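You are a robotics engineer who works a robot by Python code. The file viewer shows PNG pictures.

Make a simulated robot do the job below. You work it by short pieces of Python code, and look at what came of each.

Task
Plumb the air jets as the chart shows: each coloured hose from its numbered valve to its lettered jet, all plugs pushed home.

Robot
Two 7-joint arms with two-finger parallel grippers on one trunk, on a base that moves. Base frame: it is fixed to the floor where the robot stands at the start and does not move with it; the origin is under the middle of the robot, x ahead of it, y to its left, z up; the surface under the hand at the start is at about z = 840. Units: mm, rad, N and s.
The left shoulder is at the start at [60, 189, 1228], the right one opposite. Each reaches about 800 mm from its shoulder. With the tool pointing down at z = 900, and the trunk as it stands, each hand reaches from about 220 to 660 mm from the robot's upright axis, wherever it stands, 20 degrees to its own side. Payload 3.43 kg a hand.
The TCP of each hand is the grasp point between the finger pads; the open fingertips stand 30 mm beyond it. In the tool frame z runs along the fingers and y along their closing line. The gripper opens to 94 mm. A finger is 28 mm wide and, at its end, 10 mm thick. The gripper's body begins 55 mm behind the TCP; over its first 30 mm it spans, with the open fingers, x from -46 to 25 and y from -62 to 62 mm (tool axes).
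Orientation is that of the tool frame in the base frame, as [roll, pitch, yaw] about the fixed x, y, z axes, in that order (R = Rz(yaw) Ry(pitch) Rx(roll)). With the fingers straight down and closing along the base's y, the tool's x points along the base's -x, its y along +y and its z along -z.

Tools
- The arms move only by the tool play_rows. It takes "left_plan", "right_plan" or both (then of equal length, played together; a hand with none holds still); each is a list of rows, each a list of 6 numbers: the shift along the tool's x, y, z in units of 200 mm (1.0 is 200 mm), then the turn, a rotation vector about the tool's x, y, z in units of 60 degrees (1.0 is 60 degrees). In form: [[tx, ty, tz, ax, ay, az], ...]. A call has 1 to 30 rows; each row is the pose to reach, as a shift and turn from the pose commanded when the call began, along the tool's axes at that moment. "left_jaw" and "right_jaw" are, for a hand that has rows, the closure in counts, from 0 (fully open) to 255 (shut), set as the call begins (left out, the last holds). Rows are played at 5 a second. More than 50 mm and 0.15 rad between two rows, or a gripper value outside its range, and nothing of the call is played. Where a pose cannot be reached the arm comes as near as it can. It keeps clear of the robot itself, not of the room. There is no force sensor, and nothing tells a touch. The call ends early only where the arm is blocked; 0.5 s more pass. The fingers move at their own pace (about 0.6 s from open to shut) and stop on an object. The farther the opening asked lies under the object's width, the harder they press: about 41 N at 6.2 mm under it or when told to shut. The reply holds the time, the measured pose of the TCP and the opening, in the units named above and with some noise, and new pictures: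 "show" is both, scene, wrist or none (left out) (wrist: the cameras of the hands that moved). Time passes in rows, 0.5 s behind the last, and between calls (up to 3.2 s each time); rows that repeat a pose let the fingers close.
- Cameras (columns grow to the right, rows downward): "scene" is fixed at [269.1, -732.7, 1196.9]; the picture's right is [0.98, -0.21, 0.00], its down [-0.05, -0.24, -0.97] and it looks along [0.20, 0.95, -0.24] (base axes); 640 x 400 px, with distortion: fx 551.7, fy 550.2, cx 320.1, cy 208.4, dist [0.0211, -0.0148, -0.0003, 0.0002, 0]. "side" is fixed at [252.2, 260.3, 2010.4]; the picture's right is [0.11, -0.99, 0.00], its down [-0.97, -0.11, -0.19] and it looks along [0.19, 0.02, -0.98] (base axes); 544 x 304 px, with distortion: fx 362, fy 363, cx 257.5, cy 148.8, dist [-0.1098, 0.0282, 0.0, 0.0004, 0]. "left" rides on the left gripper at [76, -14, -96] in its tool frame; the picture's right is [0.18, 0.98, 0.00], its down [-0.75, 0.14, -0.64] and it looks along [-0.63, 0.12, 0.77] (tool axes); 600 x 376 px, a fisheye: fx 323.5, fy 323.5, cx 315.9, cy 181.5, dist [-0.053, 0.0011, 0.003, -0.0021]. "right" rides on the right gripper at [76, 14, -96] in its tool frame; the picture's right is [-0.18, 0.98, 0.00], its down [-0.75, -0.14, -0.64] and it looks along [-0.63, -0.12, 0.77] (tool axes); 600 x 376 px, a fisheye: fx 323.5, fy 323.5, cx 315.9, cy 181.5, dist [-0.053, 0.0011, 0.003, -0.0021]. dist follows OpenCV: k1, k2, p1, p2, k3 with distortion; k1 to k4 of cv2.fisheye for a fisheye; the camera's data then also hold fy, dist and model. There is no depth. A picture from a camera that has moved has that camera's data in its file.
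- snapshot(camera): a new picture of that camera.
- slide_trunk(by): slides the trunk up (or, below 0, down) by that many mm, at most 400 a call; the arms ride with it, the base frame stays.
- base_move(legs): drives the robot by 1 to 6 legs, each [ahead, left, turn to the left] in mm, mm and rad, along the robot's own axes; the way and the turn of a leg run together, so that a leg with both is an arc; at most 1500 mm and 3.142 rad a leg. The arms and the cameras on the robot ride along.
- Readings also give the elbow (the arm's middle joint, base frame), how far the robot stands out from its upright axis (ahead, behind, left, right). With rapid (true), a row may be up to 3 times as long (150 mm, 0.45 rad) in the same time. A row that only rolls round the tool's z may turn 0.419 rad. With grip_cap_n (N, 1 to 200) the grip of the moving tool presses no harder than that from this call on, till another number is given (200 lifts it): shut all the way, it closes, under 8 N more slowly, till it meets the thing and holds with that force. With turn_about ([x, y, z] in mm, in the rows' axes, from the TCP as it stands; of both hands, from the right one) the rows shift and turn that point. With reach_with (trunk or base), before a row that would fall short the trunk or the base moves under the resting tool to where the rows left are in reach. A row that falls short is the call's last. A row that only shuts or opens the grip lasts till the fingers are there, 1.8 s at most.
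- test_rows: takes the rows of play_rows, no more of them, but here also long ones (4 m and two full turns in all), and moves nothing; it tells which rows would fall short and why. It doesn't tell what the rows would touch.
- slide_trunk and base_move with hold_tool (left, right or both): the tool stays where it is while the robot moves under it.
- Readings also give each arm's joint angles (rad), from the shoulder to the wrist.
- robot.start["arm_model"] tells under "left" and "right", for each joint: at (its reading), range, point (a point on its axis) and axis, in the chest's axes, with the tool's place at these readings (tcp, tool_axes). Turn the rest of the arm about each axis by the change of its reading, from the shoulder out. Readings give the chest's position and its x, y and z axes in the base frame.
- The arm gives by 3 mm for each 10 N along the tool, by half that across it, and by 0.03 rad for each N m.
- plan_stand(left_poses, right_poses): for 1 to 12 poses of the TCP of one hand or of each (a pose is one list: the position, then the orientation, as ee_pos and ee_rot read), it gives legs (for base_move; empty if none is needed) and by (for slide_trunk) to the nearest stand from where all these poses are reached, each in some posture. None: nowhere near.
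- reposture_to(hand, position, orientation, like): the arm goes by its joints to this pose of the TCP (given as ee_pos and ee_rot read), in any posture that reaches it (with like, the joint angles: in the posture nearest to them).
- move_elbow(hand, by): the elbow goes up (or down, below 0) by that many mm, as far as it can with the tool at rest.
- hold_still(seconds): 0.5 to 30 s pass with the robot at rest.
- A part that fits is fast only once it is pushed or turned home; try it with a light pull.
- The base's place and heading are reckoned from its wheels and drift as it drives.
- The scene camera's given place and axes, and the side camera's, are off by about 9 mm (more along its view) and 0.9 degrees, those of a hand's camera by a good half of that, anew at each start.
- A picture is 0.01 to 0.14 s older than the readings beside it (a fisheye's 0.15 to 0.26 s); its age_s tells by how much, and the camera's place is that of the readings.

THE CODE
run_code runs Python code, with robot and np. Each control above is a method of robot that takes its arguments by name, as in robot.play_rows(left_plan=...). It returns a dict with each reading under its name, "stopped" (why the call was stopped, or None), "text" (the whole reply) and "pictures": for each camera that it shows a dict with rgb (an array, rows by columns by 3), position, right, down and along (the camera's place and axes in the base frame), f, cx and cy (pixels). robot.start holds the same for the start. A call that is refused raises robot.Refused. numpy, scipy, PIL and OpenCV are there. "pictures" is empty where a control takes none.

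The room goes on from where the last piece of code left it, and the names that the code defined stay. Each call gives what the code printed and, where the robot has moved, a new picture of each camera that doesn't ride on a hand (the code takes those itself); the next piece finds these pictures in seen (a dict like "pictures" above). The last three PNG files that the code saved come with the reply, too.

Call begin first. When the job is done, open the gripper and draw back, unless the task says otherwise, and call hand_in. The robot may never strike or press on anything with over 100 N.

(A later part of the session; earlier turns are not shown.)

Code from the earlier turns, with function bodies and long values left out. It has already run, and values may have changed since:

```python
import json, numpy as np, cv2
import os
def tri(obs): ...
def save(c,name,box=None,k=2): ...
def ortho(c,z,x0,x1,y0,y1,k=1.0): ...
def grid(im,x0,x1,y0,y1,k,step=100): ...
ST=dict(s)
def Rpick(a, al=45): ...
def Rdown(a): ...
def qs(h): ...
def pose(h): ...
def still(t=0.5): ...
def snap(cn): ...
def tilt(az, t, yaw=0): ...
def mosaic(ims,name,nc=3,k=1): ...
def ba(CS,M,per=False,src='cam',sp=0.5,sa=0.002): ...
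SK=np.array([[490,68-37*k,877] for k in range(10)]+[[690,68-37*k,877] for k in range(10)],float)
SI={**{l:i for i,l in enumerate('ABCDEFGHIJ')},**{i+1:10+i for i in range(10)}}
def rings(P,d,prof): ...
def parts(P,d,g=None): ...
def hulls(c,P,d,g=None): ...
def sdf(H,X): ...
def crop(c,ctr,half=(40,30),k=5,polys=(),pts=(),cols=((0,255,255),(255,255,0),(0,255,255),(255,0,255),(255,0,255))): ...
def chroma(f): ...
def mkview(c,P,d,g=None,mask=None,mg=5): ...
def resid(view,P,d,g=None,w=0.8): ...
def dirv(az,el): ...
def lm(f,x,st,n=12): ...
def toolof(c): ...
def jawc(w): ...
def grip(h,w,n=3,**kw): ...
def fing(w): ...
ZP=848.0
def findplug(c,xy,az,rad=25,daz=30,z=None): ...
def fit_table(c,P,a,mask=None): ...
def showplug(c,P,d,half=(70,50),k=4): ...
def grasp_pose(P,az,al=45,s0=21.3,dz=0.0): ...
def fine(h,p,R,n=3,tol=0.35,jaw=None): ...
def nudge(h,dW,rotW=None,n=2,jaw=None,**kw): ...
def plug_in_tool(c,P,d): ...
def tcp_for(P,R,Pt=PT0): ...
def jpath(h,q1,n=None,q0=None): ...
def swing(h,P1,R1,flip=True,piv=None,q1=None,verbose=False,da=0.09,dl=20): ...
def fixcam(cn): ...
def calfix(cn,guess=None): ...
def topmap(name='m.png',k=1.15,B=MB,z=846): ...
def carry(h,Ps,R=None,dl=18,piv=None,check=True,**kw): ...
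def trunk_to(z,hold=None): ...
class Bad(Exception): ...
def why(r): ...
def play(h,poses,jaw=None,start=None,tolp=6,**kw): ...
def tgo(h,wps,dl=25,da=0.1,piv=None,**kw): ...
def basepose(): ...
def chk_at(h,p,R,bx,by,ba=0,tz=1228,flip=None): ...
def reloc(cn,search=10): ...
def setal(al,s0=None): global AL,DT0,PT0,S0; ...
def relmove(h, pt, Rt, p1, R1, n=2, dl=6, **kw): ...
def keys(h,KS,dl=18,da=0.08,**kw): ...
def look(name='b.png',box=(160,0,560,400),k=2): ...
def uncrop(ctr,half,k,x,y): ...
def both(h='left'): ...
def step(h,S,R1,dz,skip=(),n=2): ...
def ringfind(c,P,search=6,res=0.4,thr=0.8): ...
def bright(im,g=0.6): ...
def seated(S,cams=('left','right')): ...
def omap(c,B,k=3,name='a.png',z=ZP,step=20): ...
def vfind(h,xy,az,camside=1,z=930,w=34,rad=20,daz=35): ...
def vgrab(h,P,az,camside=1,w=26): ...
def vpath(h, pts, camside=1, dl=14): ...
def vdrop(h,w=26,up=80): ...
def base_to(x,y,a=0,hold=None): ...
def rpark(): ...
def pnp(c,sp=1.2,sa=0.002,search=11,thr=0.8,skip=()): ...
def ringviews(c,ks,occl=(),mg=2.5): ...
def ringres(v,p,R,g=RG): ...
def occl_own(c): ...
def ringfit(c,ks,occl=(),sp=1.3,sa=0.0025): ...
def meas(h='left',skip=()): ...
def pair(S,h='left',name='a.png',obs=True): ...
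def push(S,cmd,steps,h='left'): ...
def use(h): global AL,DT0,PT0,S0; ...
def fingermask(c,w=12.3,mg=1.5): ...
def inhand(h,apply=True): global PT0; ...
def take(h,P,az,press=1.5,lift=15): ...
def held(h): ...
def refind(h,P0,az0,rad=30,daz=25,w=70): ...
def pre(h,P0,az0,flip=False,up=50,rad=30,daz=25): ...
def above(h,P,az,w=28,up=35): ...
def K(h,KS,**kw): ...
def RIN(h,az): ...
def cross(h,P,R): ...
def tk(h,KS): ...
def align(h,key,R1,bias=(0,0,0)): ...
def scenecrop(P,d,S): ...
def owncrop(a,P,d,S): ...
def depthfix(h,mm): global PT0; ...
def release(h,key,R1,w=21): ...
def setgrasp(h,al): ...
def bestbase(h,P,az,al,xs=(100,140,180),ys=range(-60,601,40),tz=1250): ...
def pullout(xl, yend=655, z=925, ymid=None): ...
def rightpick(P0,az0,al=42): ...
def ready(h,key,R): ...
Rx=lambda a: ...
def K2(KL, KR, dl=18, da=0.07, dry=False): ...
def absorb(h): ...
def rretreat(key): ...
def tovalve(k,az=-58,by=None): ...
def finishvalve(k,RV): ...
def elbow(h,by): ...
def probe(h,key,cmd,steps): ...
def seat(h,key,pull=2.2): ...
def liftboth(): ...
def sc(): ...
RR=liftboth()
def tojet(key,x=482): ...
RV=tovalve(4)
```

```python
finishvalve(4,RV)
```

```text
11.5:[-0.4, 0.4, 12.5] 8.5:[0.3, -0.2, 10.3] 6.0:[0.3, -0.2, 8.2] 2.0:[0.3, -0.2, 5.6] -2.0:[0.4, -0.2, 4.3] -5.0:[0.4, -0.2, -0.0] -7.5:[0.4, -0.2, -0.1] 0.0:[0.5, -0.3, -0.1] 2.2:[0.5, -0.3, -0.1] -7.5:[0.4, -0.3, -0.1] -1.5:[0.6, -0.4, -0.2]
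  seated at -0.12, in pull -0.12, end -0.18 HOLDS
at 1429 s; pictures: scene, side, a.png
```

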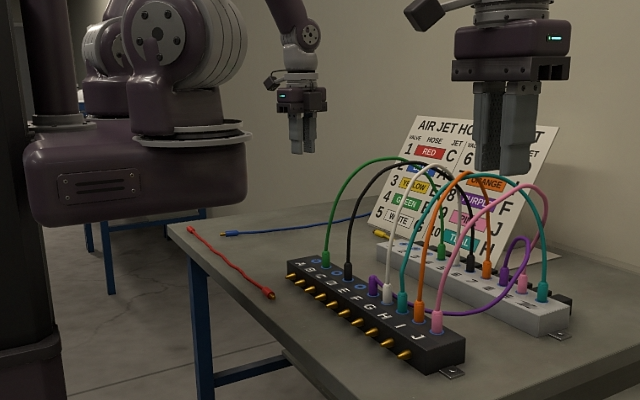

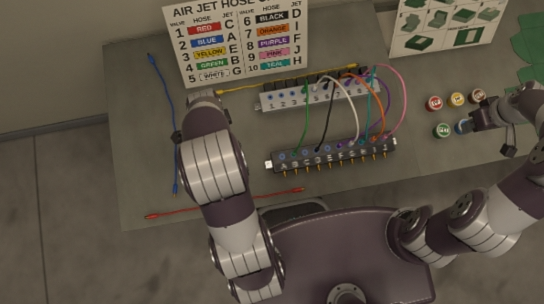

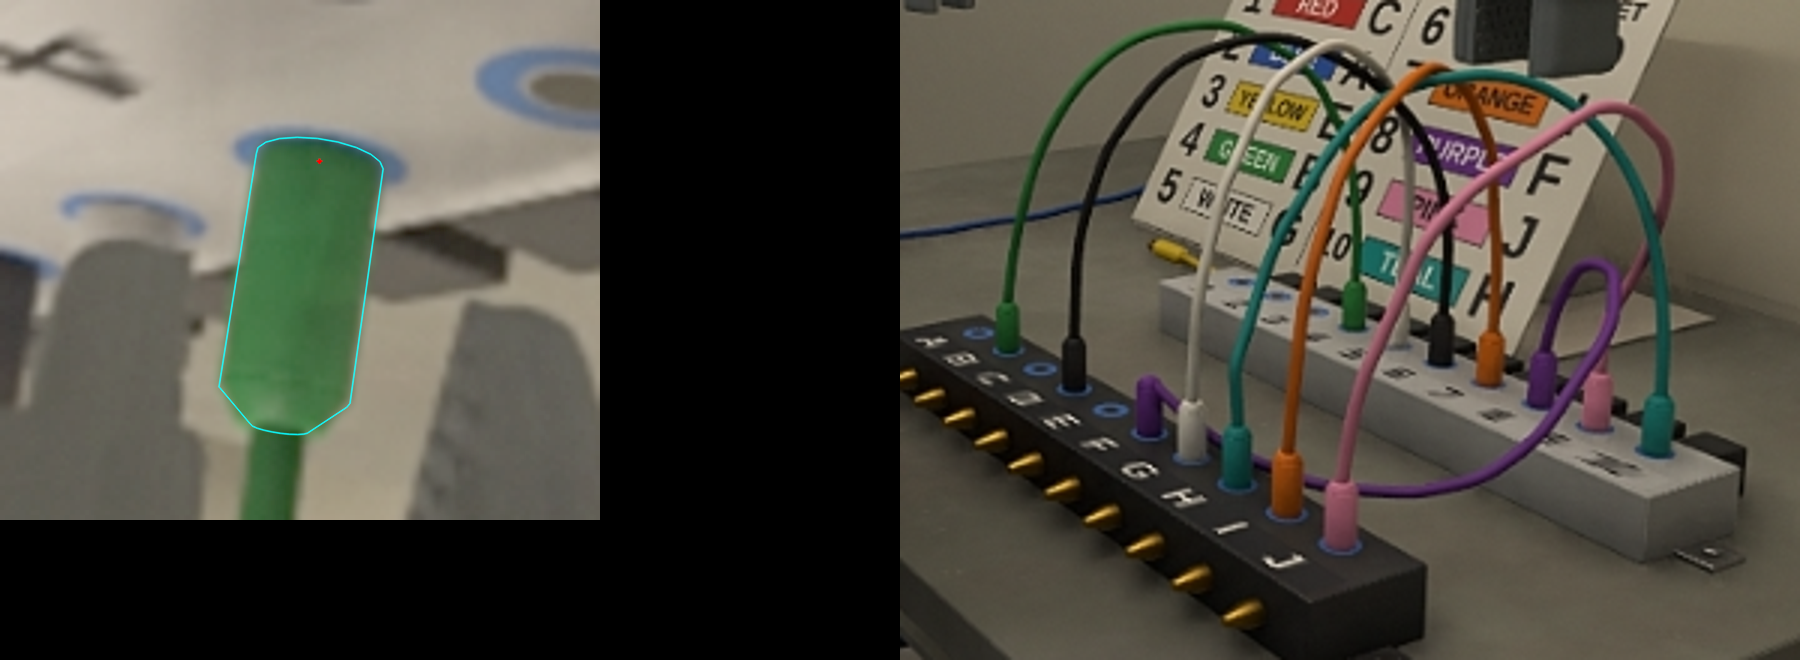

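```python
cs=snap('scene');cd=snap('side');cl=snap('left')
mosaic([crop(cs,(410,170),(60,70),5),crop(cd,(190,50),(60,50),5),cl],'a.png',3)
for P_,a_ in(((700,330),105),((680,330),110),((650,320),115)):
    print(P_,bestbase('left',P_,a_,42,xs=(140,195),ys=range(-60,301,60)))
for P_,a_ in(((690,215),-75),((640,260),-65)):
    print(P_,bestbase('right',P_,a_,42,xs=(140,195),ys=range(240,661,60)))
```

```text
(700, 330) [(-0.02, 195, -60), (-0.07, 195, 0), (-0.12, 195, 60), (-0.22, 195, 120), (-0.28, 140, 0), (-0.28, 140, -60)]
(680, 330) [(-0.05, 195, -60), (-0.1, 195, 0), (-0.15, 195, 60), (-0.25, 195, 120), (-0.27, 140, -60), (-0.33, 140, 0)]
(650, 320) [(-0.04, 195, -60), (-0.08, 195, 0), (-0.12, 195, 60), (-0.2, 140, -60), (-0.22, 195, 120), (-0.25, 140, 0)]
(690, 215) [(0.32, 140, 660), (0.26, 140, 600), (0.21, 140, 540), (0.16, 140, 480), (0.08, 140, 420), (-0.02, 140, 360)]
(640, 260) [(0.36, 140, 660), (0.3, 140, 600), (0.26, 140, 540), (0.23, 140, 480), (0.18, 140, 420), (0.12, 140, 360)]
at 1429 s; pictures: a.png
```

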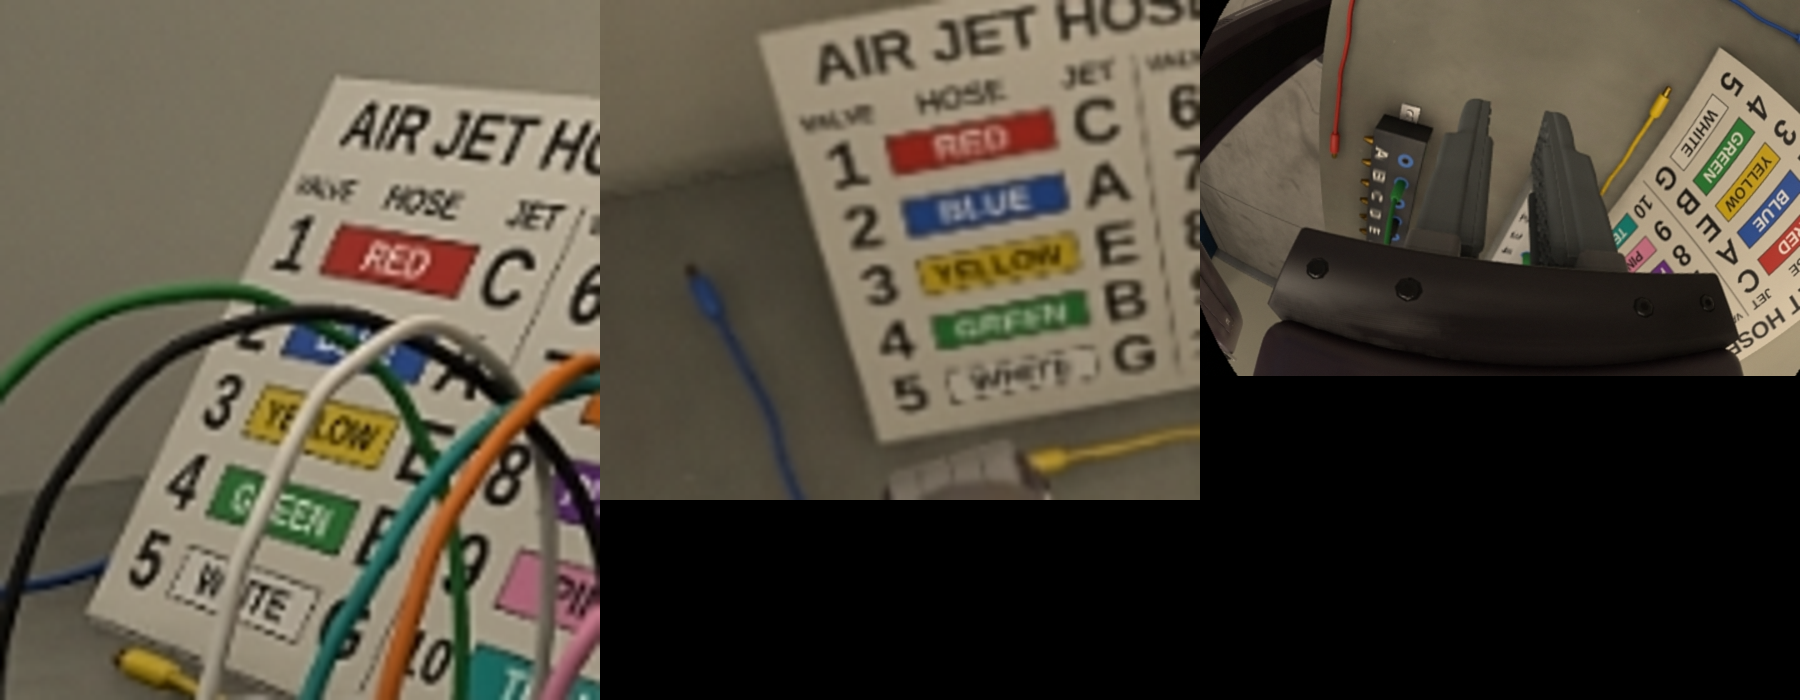

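```python
top=tri([(cs,uncrop((410,170),(60,70),5,336,75)),(cd,uncrop((190,50),(60,50),5,758-600,35))]);print('top',top)
bot=tri([(cs,uncrop((410,170),(60,70),5,86,612)),(cd,uncrop((190,50),(60,50),5,879-600,442)),(cl,np.array([520.,46]))]);print('bot',bot)
for P_ in((690,330),(640,330),(590,330)):
  for a_ in(75,90,100,115):
    print(P_,a_,[bestbase('left',P_,a_,42,xs=(195,),ys=(-60,20,100),tz=tz)[0] for tz in(1200,1270,1340)])
```

```text
top (array([ 931.24,  339.11, 1106.81]), [array([ 0., -0.]), array([-0.,  0.])])
bot (array([782.9 , 340.55, 846.83]), [array([ 0.1, -0.1]), array([-0.,  0.]), array([-0.2, -0.1])])
(690, 330) 75 [(0.28, 195, -60), (0.28, 195, -60), (0.28, 195, -60)]
(690, 330) 90 [(0.19, 195, -60), (0.19, 195, -60), (0.19, 195, -60)]
(690, 330) 100 [(0.06, 195, -60), (0.06, 195, -60), (0.06, 195, -60)]
(690, 330) 115 [(-0.14, 195, -60), (-0.14, 195, -60), (-9.0, 195, 100)]
(640, 330) 75 [(0.29, 195, -60), (0.29, 195, -60), (0.29, 195, -60)]
(640, 330) 90 [(0.22, 195, -60), (0.23, 195, -60), (0.22, 195, -60)]
(640, 330) 100 [(0.17, 195, -60), (0.17, 195, -60), (0.17, 195, -60)]
(640, 330) 115 [(0.02, 195, -60), (0.02, 195, -60), (-0.03, 195, -60)]
(590, 330) 75 [(0.27, 195, -60), (0.26, 195, -60), (0.26, 195, -60)]
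(590, 330) 90 [(0.23, 195, -60), (0.23, 195, 20), (0.23, 195, 20)]
(590, 330) 100 [(0.21, 195, -60), (0.22, 195, 20), (0.21, 195, -60)]
(590, 330) 115 [(0.11, 195, -60), (0.12, 195, 20), (0.11, 195, -60)]
at 1429 s; pictures: none, as the robot has not moved
```

```python
base_to(192,-20)
print(pose('right')[0],pose('left')[0])
grip('left',34,1)
tgo('left',[((700,240,1000),Rdown(90))])
P,az=vfind('left',(748,243),90,1,z=945,w=44)
print(qs('left'));look('b.png',(280,100,480,300),4)
```

```text
base [186.93 -17.7    0.01] 
[ 477.42 -442.68 1143.88] [ 600.56  212.14 1079.68]
found 6.5 [748.   248.16 848.  ] 91.10114349468309 0.8527230257692854
[ 0.16  1.16  0.04  1.24  0.    0.69 -1.75]
at 1437 s; pictures: scene, side, a.png, b.png
```

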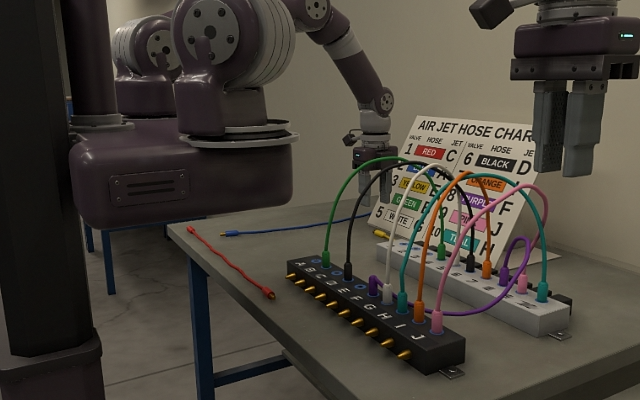

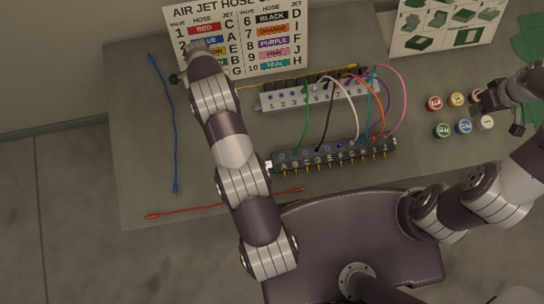

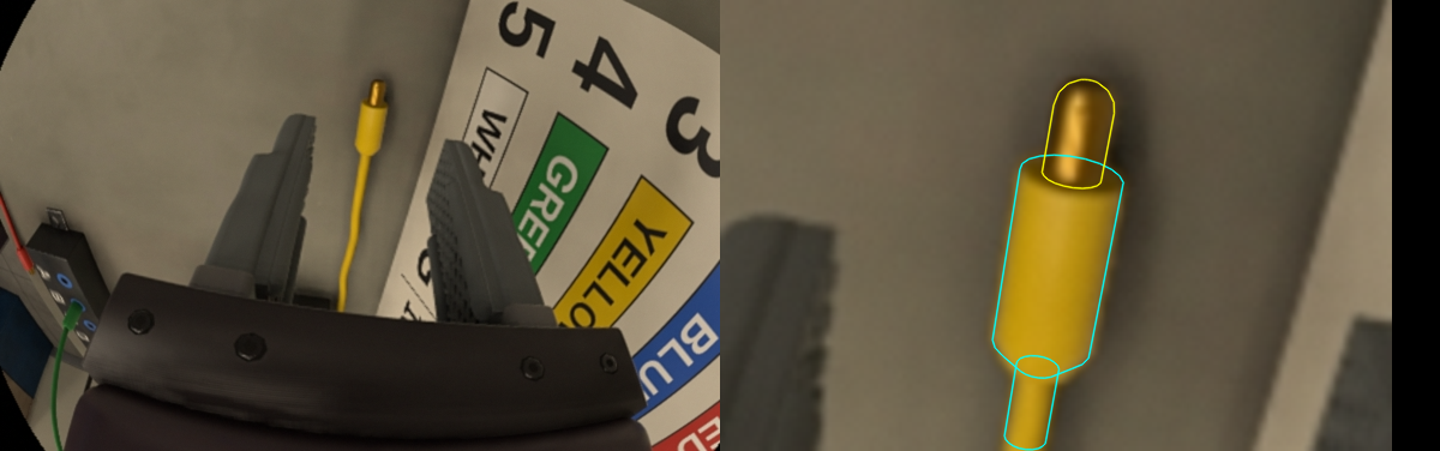

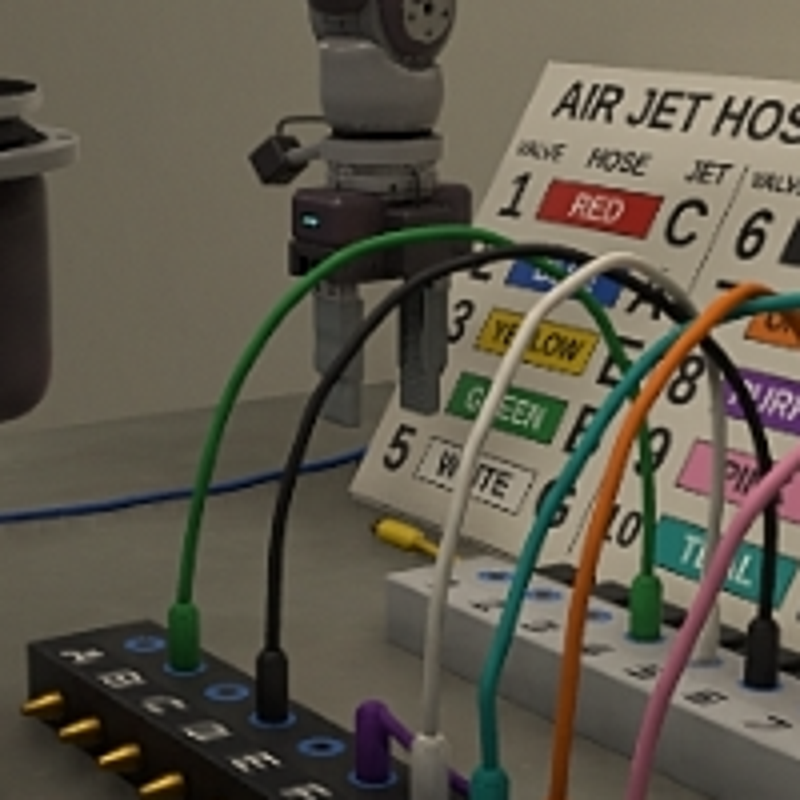

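```python
vgrab('left',P,az,1,23)
vpath('left',[(747,245,4,91),(735,290,4,97),(690,315,4,102),(645,318,4,92),(642,312,0.3,84)],1,dl=9)
vdrop('left',26,90)
tgo('left',[((640,330,975),Rdown(90))]);grip('left',70,2);still(.5)
c=snap('left');omap(c,(560,800,40,420),3);look('b.png',(280,100,480,300),4)
```

```text
opening 12.1
at 1451 s; pictures: scene, side, a.png, b.png
```

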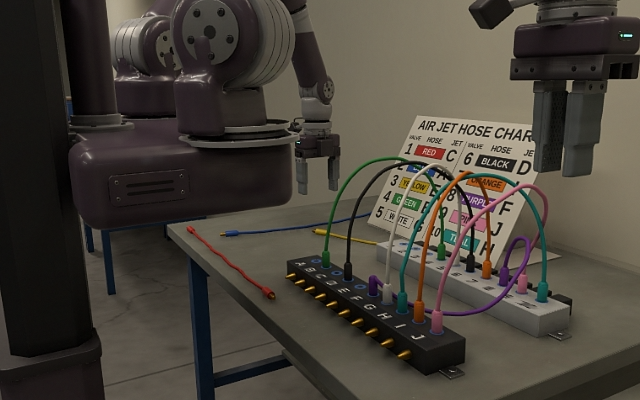

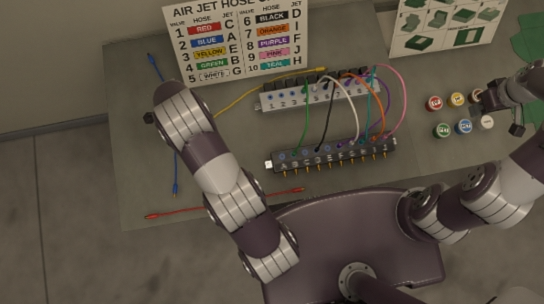

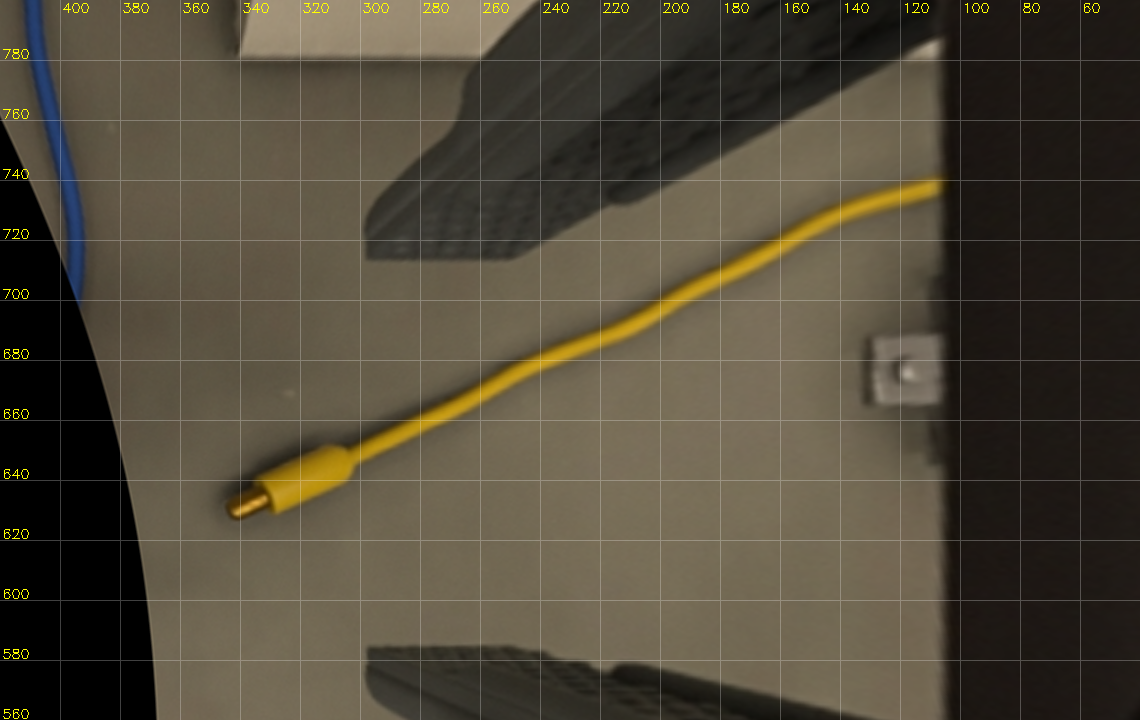

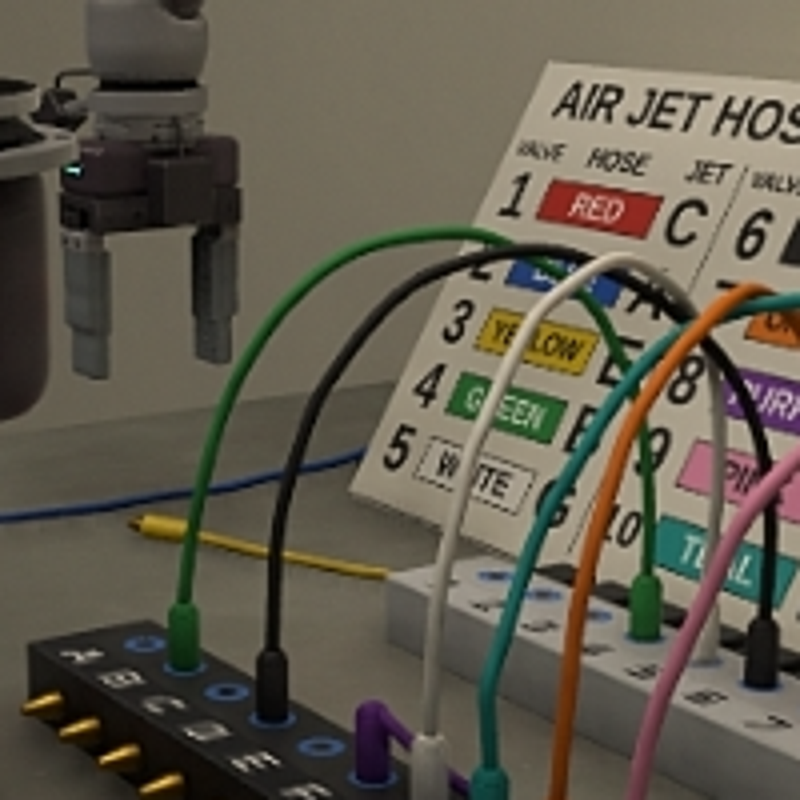

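```python
b=findplug(c,np.array([634,331,ZP]),115,15,16);P,az,e=fit_table(c,b[1],b[2]);print(P,az,e)
for al in(42,40,38):
    setal(al);pg,Rg=grasp_pose(P,az,AL,S0)
    for bx,by,ba in((199,-64,0),(199,-20,0),(190,-50,-0.12),(145,-150,0),(140,-80,-0.3)):
        print(al,bx,by,ba,[round(float(chk_at('left',pg+[0,0,u],Rg,bx,by,ba,1260,False)[1]),2) for u in(0,50)])
use('left');print(robot.start.keys());print({k:v for k,v in ST.items() if 'stand' in k or 'out' in k})
```

```text
[634.99 331.55 848.  ] 114.47292210160002 0.8598645768985628
42 199 -64 0 [0.03, 0.03]
42 199 -20 0 [0.05, -0.0]
42 190 -50 -0.12 [0.07, 0.07]
42 145 -150 0 [-0.1, -0.1]
42 140 -80 -0.3 [0.06, 0.01]
40 199 -64 0 [0.06, 0.06]
40 199 -20 0 [0.08, 0.03]
40 190 -50 -0.12 [0.11, 0.11]
40 145 -150 0 [-0.07, -0.07]
40 140 -80 -0.3 [0.09, 0.05]
38 199 -64 0 [0.14, 0.1]
38 199 -20 0 [0.12, 0.07]
38 190 -50 -0.12 [0.14, 0.14]
38 145 -150 0 [-0.05, -0.05]
38 140 -80 -0.3 [0.13, 0.13]
dict_keys(['stopped', 'text', 'time_s', 'left_ee_pos', 'left_ee_rot', 'left_opening', 'left_joint angles', 'left_elbow', 'right_ee_pos', 'right_ee_rot', 'right_opening', 'right_joint angles', 'right_elbow', 'trunk travel left (down, up)', 'robot x, y, heading', 'stands out', 'chest position', 'chest axes', 'pictures', 'arm_model'])
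{'stands out': [506.0, 256.0, 452.0, 479.0], "right joints allow a turn about the tool's z of": [3.665, -2.094], "left joints allow a turn about the tool's z of": [1.047, -4.887], 'right hand out of reach, approached as far as the arm can': 'row 11 (row 11: joint 2, 5 at its end (1 is at the shoulder); short by 4.0 mm and 0.07 rad)', 'left hand out of reach, approached as far as the arm can': 'row 1'}
at 1451 s; pictures: none, as the robot has not moved
```

```python
setgrasp('left',40)
base_to(197,-45)
tgo('left',[((630,320,1000),Rpick(110,15))])
P,az=pre('left',P[:2],az,up=40);os.replace('a.png','f.png')
if np.linalg.norm(P[:2]-[635,331])<14:
    above('left',P,az,up=30);take('left',P,az)
```

```text
base [199.3  -47.77   0.01] 
found 5.0 [636.28 330.97 848.  ] 114.67005663935153 0.991580702346214 [ 0.09  1.12  0.32  1.28 -0.88  0.91 -0.51]
  at [634.92 330.51 848.  ] 114.8 0.99 tool err [-0.41 -0.75 14.57]
  at [636.47 330.89 848.  ] 114.6 1.06 tool err [-0.07  0.96  3.87]
  before closing: err [-0.01  0.1  -0.72] [ 0.09  1.25  0.32  1.18 -0.89  0.89 -0.49]
  opening 12.2
  in hand: axial 1.65 lateral 0.69 e 1.19
at 1463 s; pictures: scene, side, f.png, a.png
```

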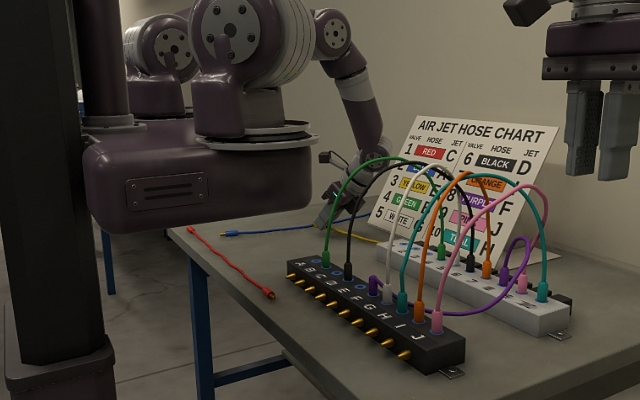

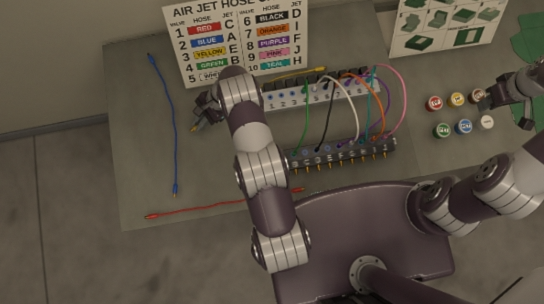

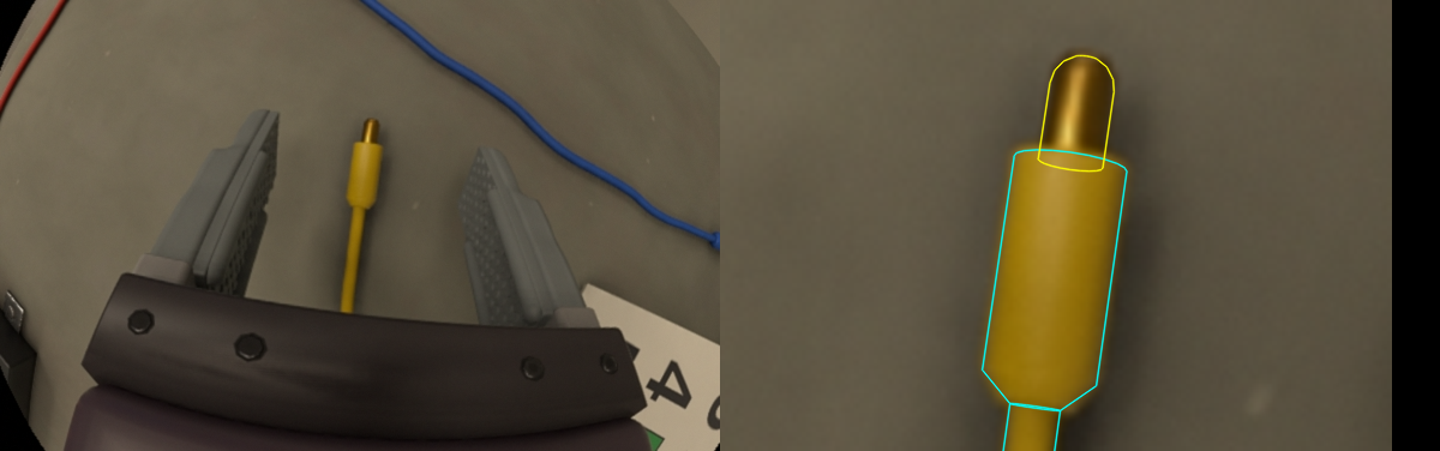

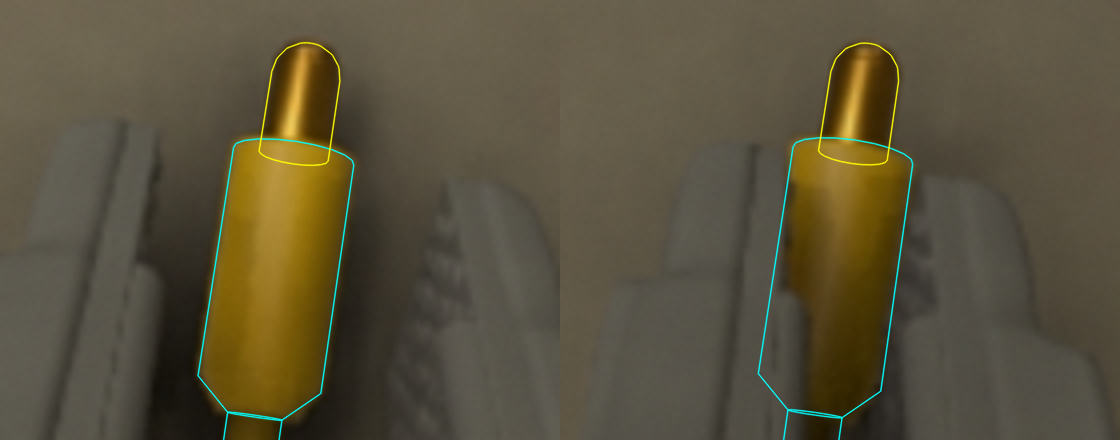

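```python
K('left',[((650,335,890),Rpick(108,20)),((690,350,925),Rdown(95))],dl=12)
bx,by,_=basepose();base_to(195,by+100)
c1=snap('side')
bx,by,_=basepose();base_to(195,by+100)
c2=snap('side')
B=(560,860,-200,620)
mosaic([grid(ortho(c,846,*B,1.5),*B,1.5) for c in(c1,c2)],'a.png',1)
print(held('left'))
```

```text
left [690. 351. 924.] [ 0.43  1.01  0.1   1.42  0.    0.6  -1.92] span 866
base [195.9   51.97   0.01] 
base [192.38 155.19   0.  ] 
[684.36 551.47 923.99]
at 1471 s; pictures: scene, side, a.png
```

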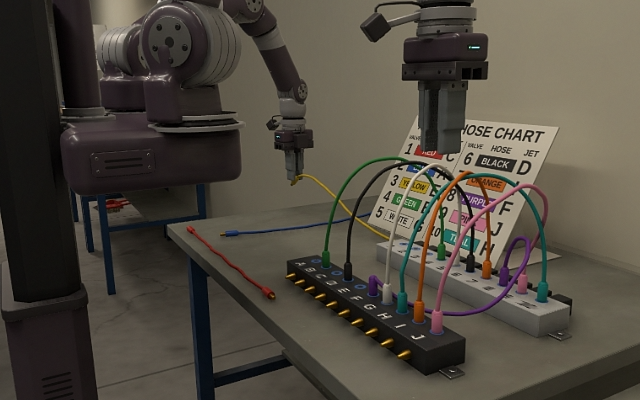

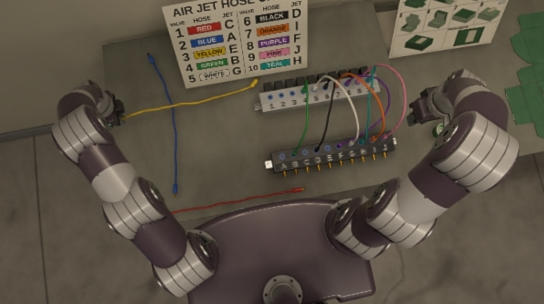

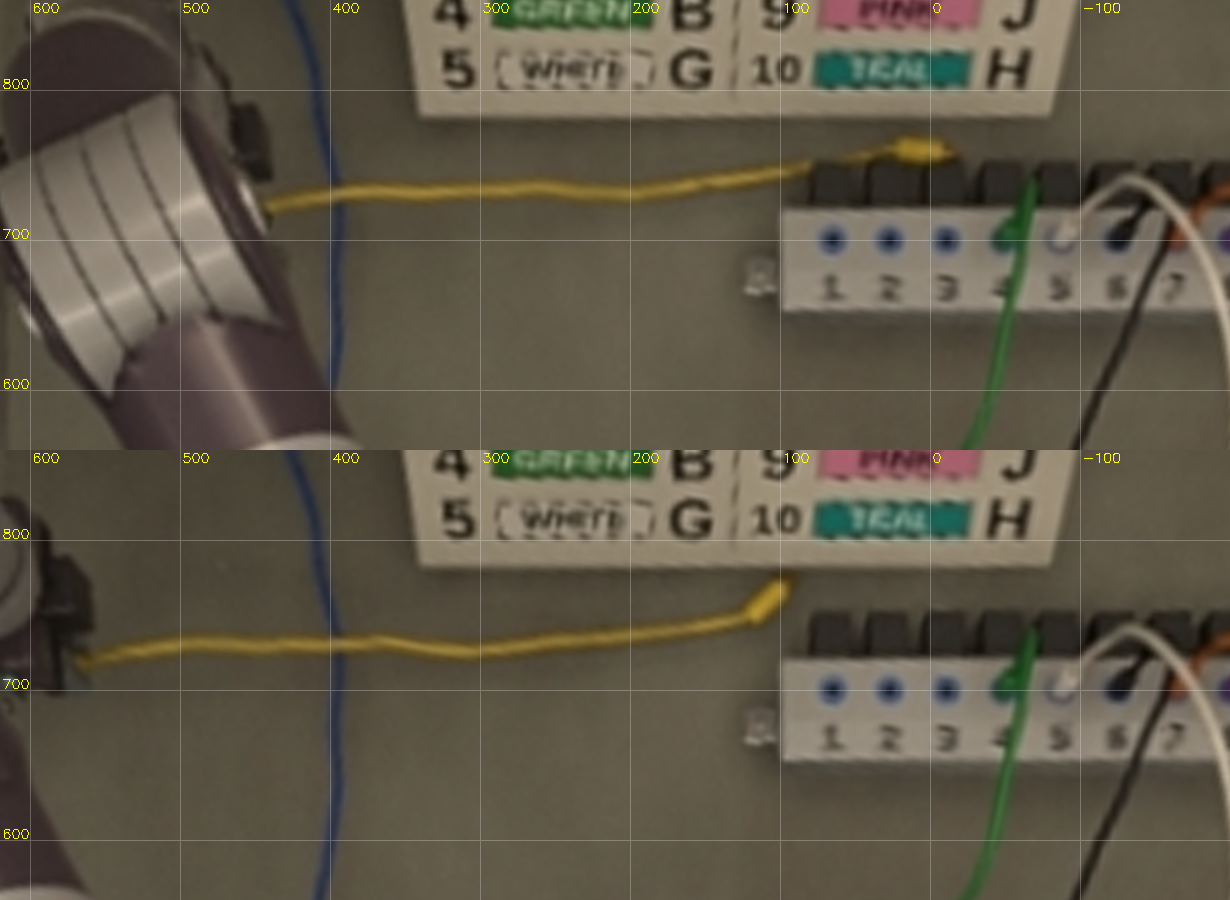

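```python
bx,by,_=basepose();base_to(136,by+50)
base_to(136,540,0,'left')
K('left',[((540,610,925),tilt(-85,15)),((500,622,925),tilt(-80,32))],dl=10);still(.5)
topmap()
```

```text
base [139.5  206.04   0.01] 
base [130.75 537.35   0.  ] 
left [501. 622. 927.] [ 0.05  0.27  1.1   1.59  1.4   0.56 -2.81] span 545
at 1486 s; pictures: scene, side, m.png
```

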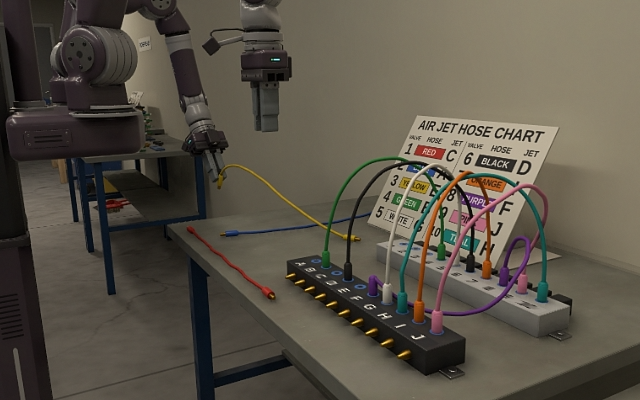

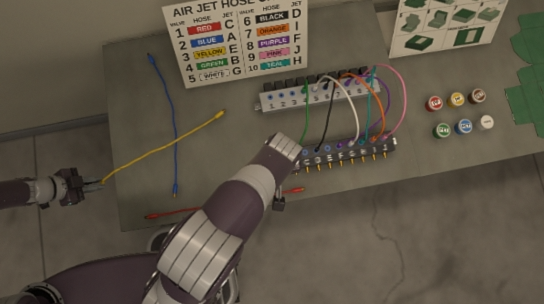

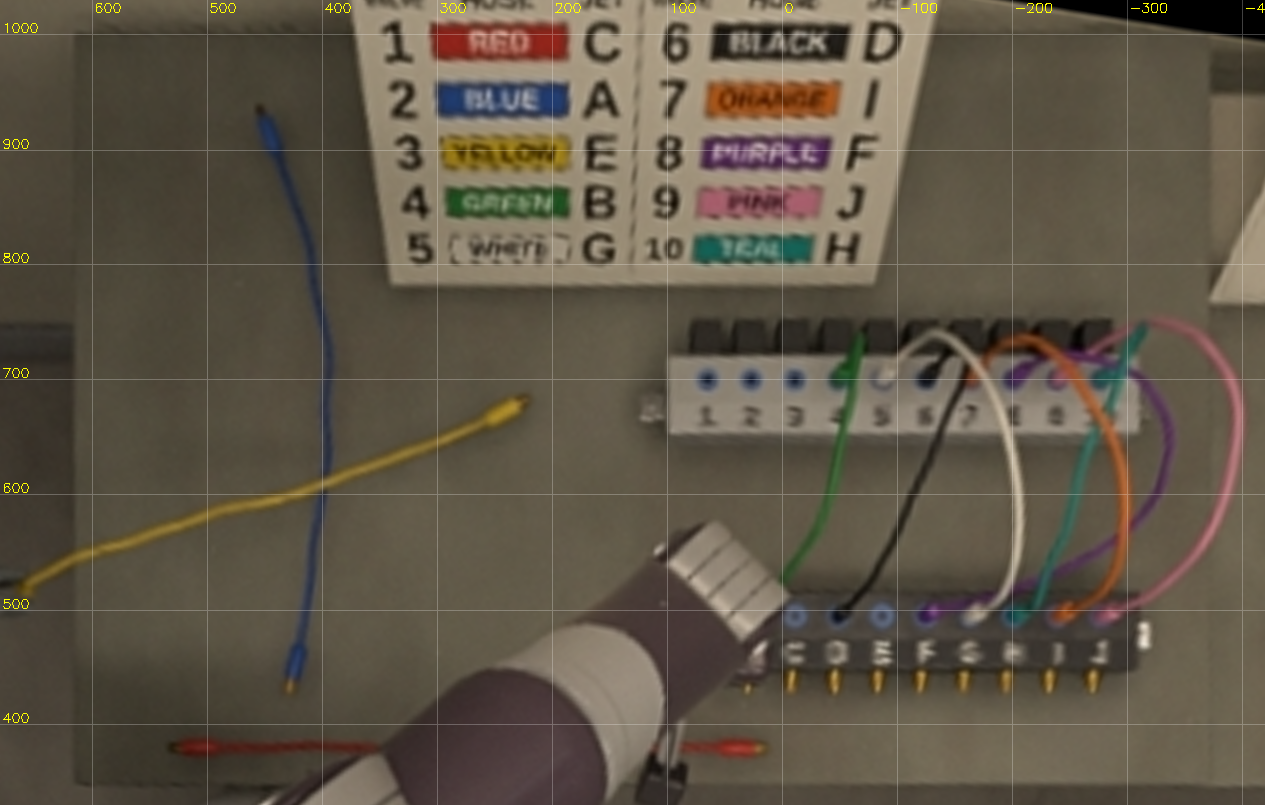

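```python
rightpick((678,232),-60)
```

```text
found 5.1 [676.49 231.22 848.  ] -61.510901971782204 0.8751845308856683 [-0.07  0.94  0.56  1.35 -1.68  0.65 -0.44]
  at [677.5  229.96 848.  ] -61.3 0.99 tool err [-0.52  2.64 15.07]
  at [677.09 229.6  848.  ] -61.1 1.07 tool err [1.45 0.39 3.46]
  before closing: err [-0.57  0.15 -0.72] [-0.07  1.11  0.56  1.21 -1.71  0.66 -0.38]
  opening 12.1
  in hand: axial 2.22 lateral 0.24 e 1.04
at 1498 s; pictures: scene, side, f.png, a.png
```

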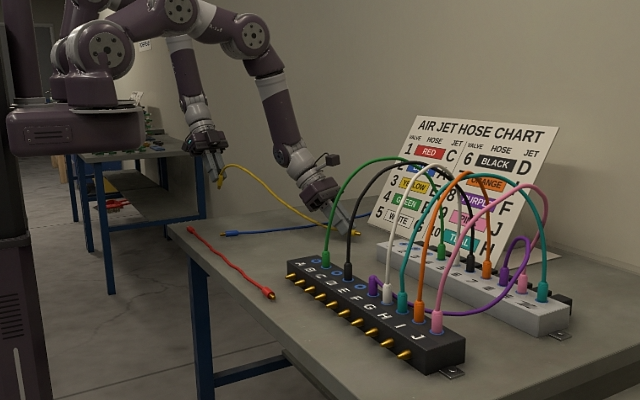

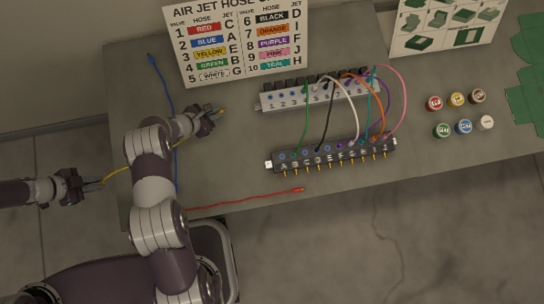

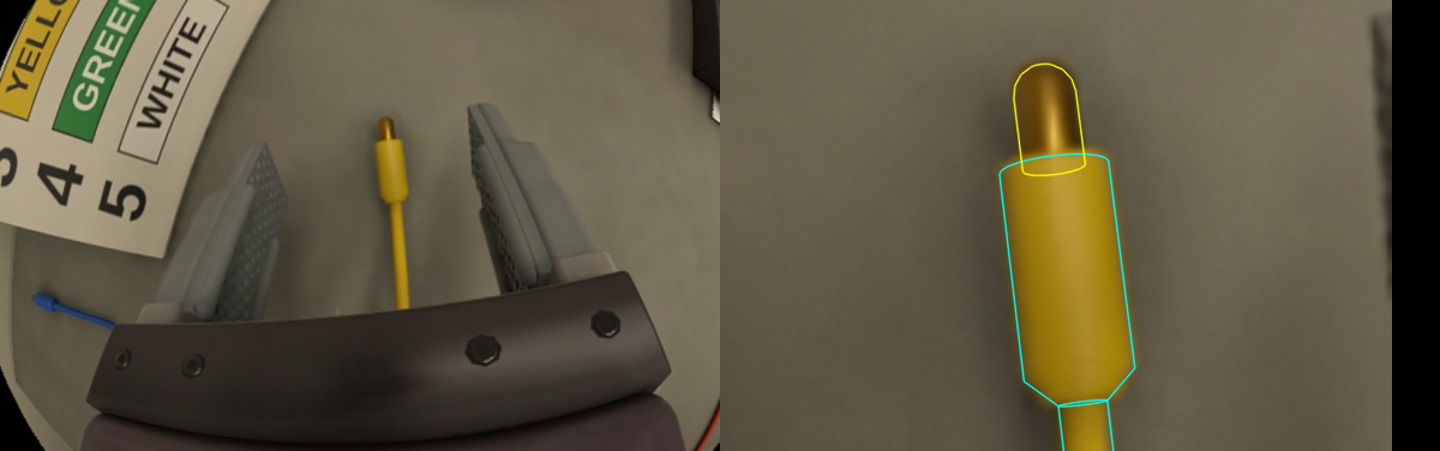

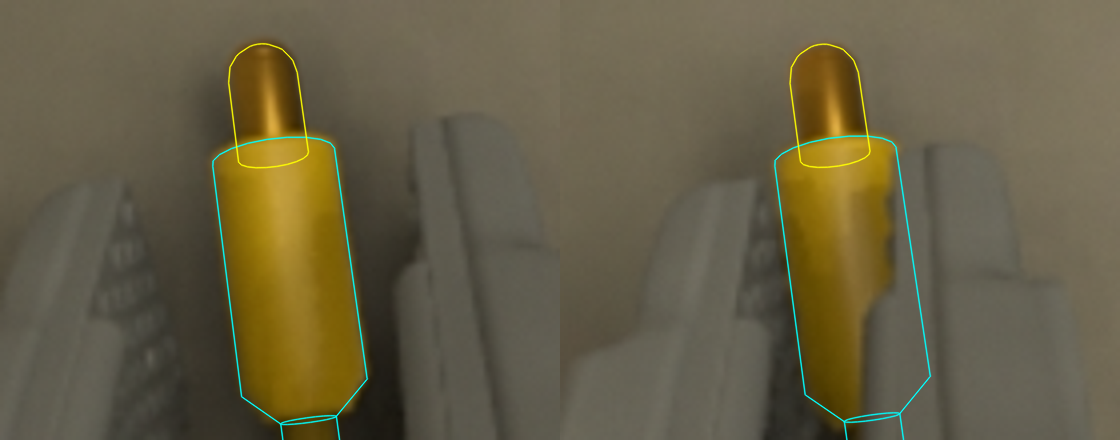

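```python
K2([((510,630,945),tilt(-80,32)),((560,655,950),tilt(-86,32))],[((670,240,900),Rpick(-65,35)),((610,240,910),Rpick(-85,28))],dl=12)
base_to(136,500,0,'both')
print(qs('left'),qs('right'))
RR=liftboth()
look(box=(0,0,400,400))
```

```text
left [560. 656. 947.] [ 0.14  0.44  0.87  1.47  1.01  0.67 -2.54]
right [610. 241. 911.] [-0.03  0.87  0.41  1.52 -1.04  0.57 -0.66]
base [134.85 499.28   0.  ] 
[ 0.24  0.45  0.86  1.47  0.94  0.7  -2.57] [-0.13  0.86  0.41  1.53 -0.99  0.59 -0.62]
right [ 591.  298. 1000.] [ 0.02  0.6   0.23  1.81  0.    0.5  -1.41] span 363
left [ 620.  589. 1040.] [ 0.07  0.4   0.68  1.42  0.88  0.84 -2.23] span 295
right [ 570.  300. 1111.] [ 0.03  0.51  0.17  1.9  -0.01  0.56 -0.2 ] span 301
left [ 689.  511. 1134.] [-0.07  0.5   0.6   1.32  1.14  0.74 -2.05] span 244
left [ 705.  785. 1135.] [ 0.49  0.56  0.59  1.23  1.03  0.89 -2.09]
right [ 560.  631. 1134.] [-1.04  0.17  1.    1.39 -1.49  0.69  2.33]
at 1522 s; pictures: scene, side, b.png
```

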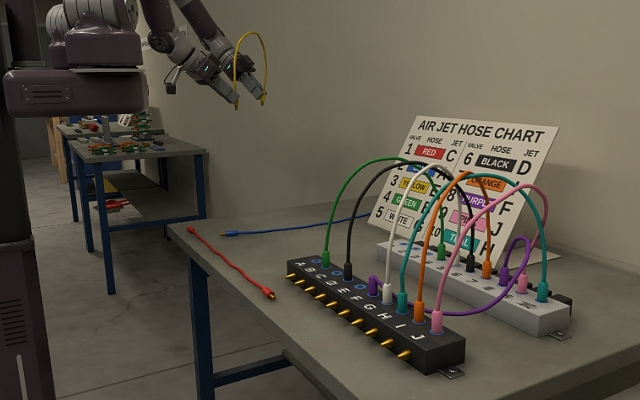

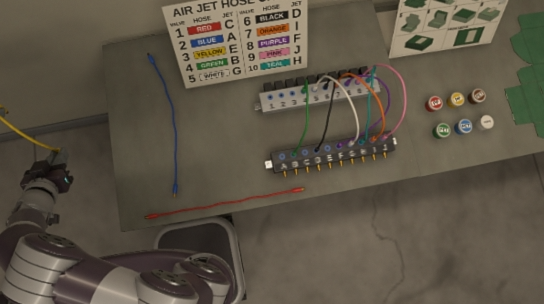

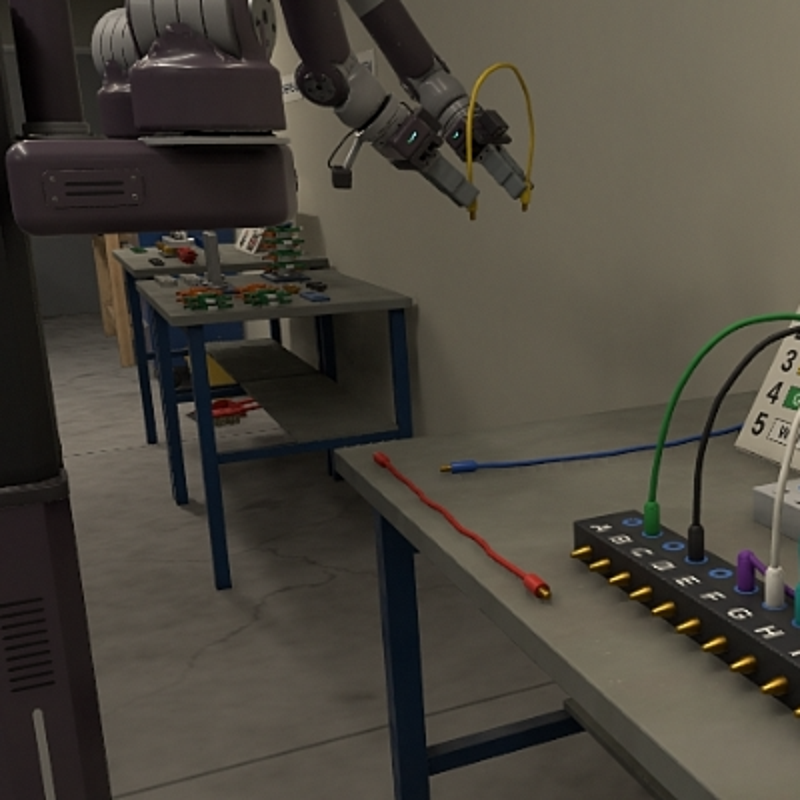

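```python
def tojet(key,x=482,zl=1160):
    S=SK[SI[key]];RR=RIN('right',0);bx,by,_=basepose()
    base_to(62,by+S[1]-held('right')[1]-8)
    K('right',[((x,S[1],1130),RR)])
    K('left',[((630,S[1]+155,zl),tilt(-50,45))])
    trunk_to(1250)
    K('right',[((x,S[1],960),RR),((x,S[1],928),RR)],dl=14);still(.5)
    use('right');a,p,R,P=meas('right');print('above',key,P-S,a['n'],a.get('e'))
    if np.hypot(*(P-[x,S[1],0])[:2])>13 or a['n']<2: save(a,'a.png');raise Bad('far off')
    return a
a=tojet('E',468);save(a,'a.png',k=2);look()
```

```text
base [  64.83 -206.25    0.  ] 
right [ 469.  -82. 1131.] [-1.09  0.14  1.03  1.41 -1.49  0.72  2.37] span 226
left [ 629.   74. 1161.] [ 0.51  0.52  0.58  1.25  1.03  0.94 -2.09] span 226
right [466. -82. 926.] [-1.09  0.48  1.21  1.09 -1.7   0.73  2.65] span 275
above E [-21.27   5.08  50.65] 3 0.26982303256464735
at 1535 s; pictures: scene, side, a.png, b.png
```

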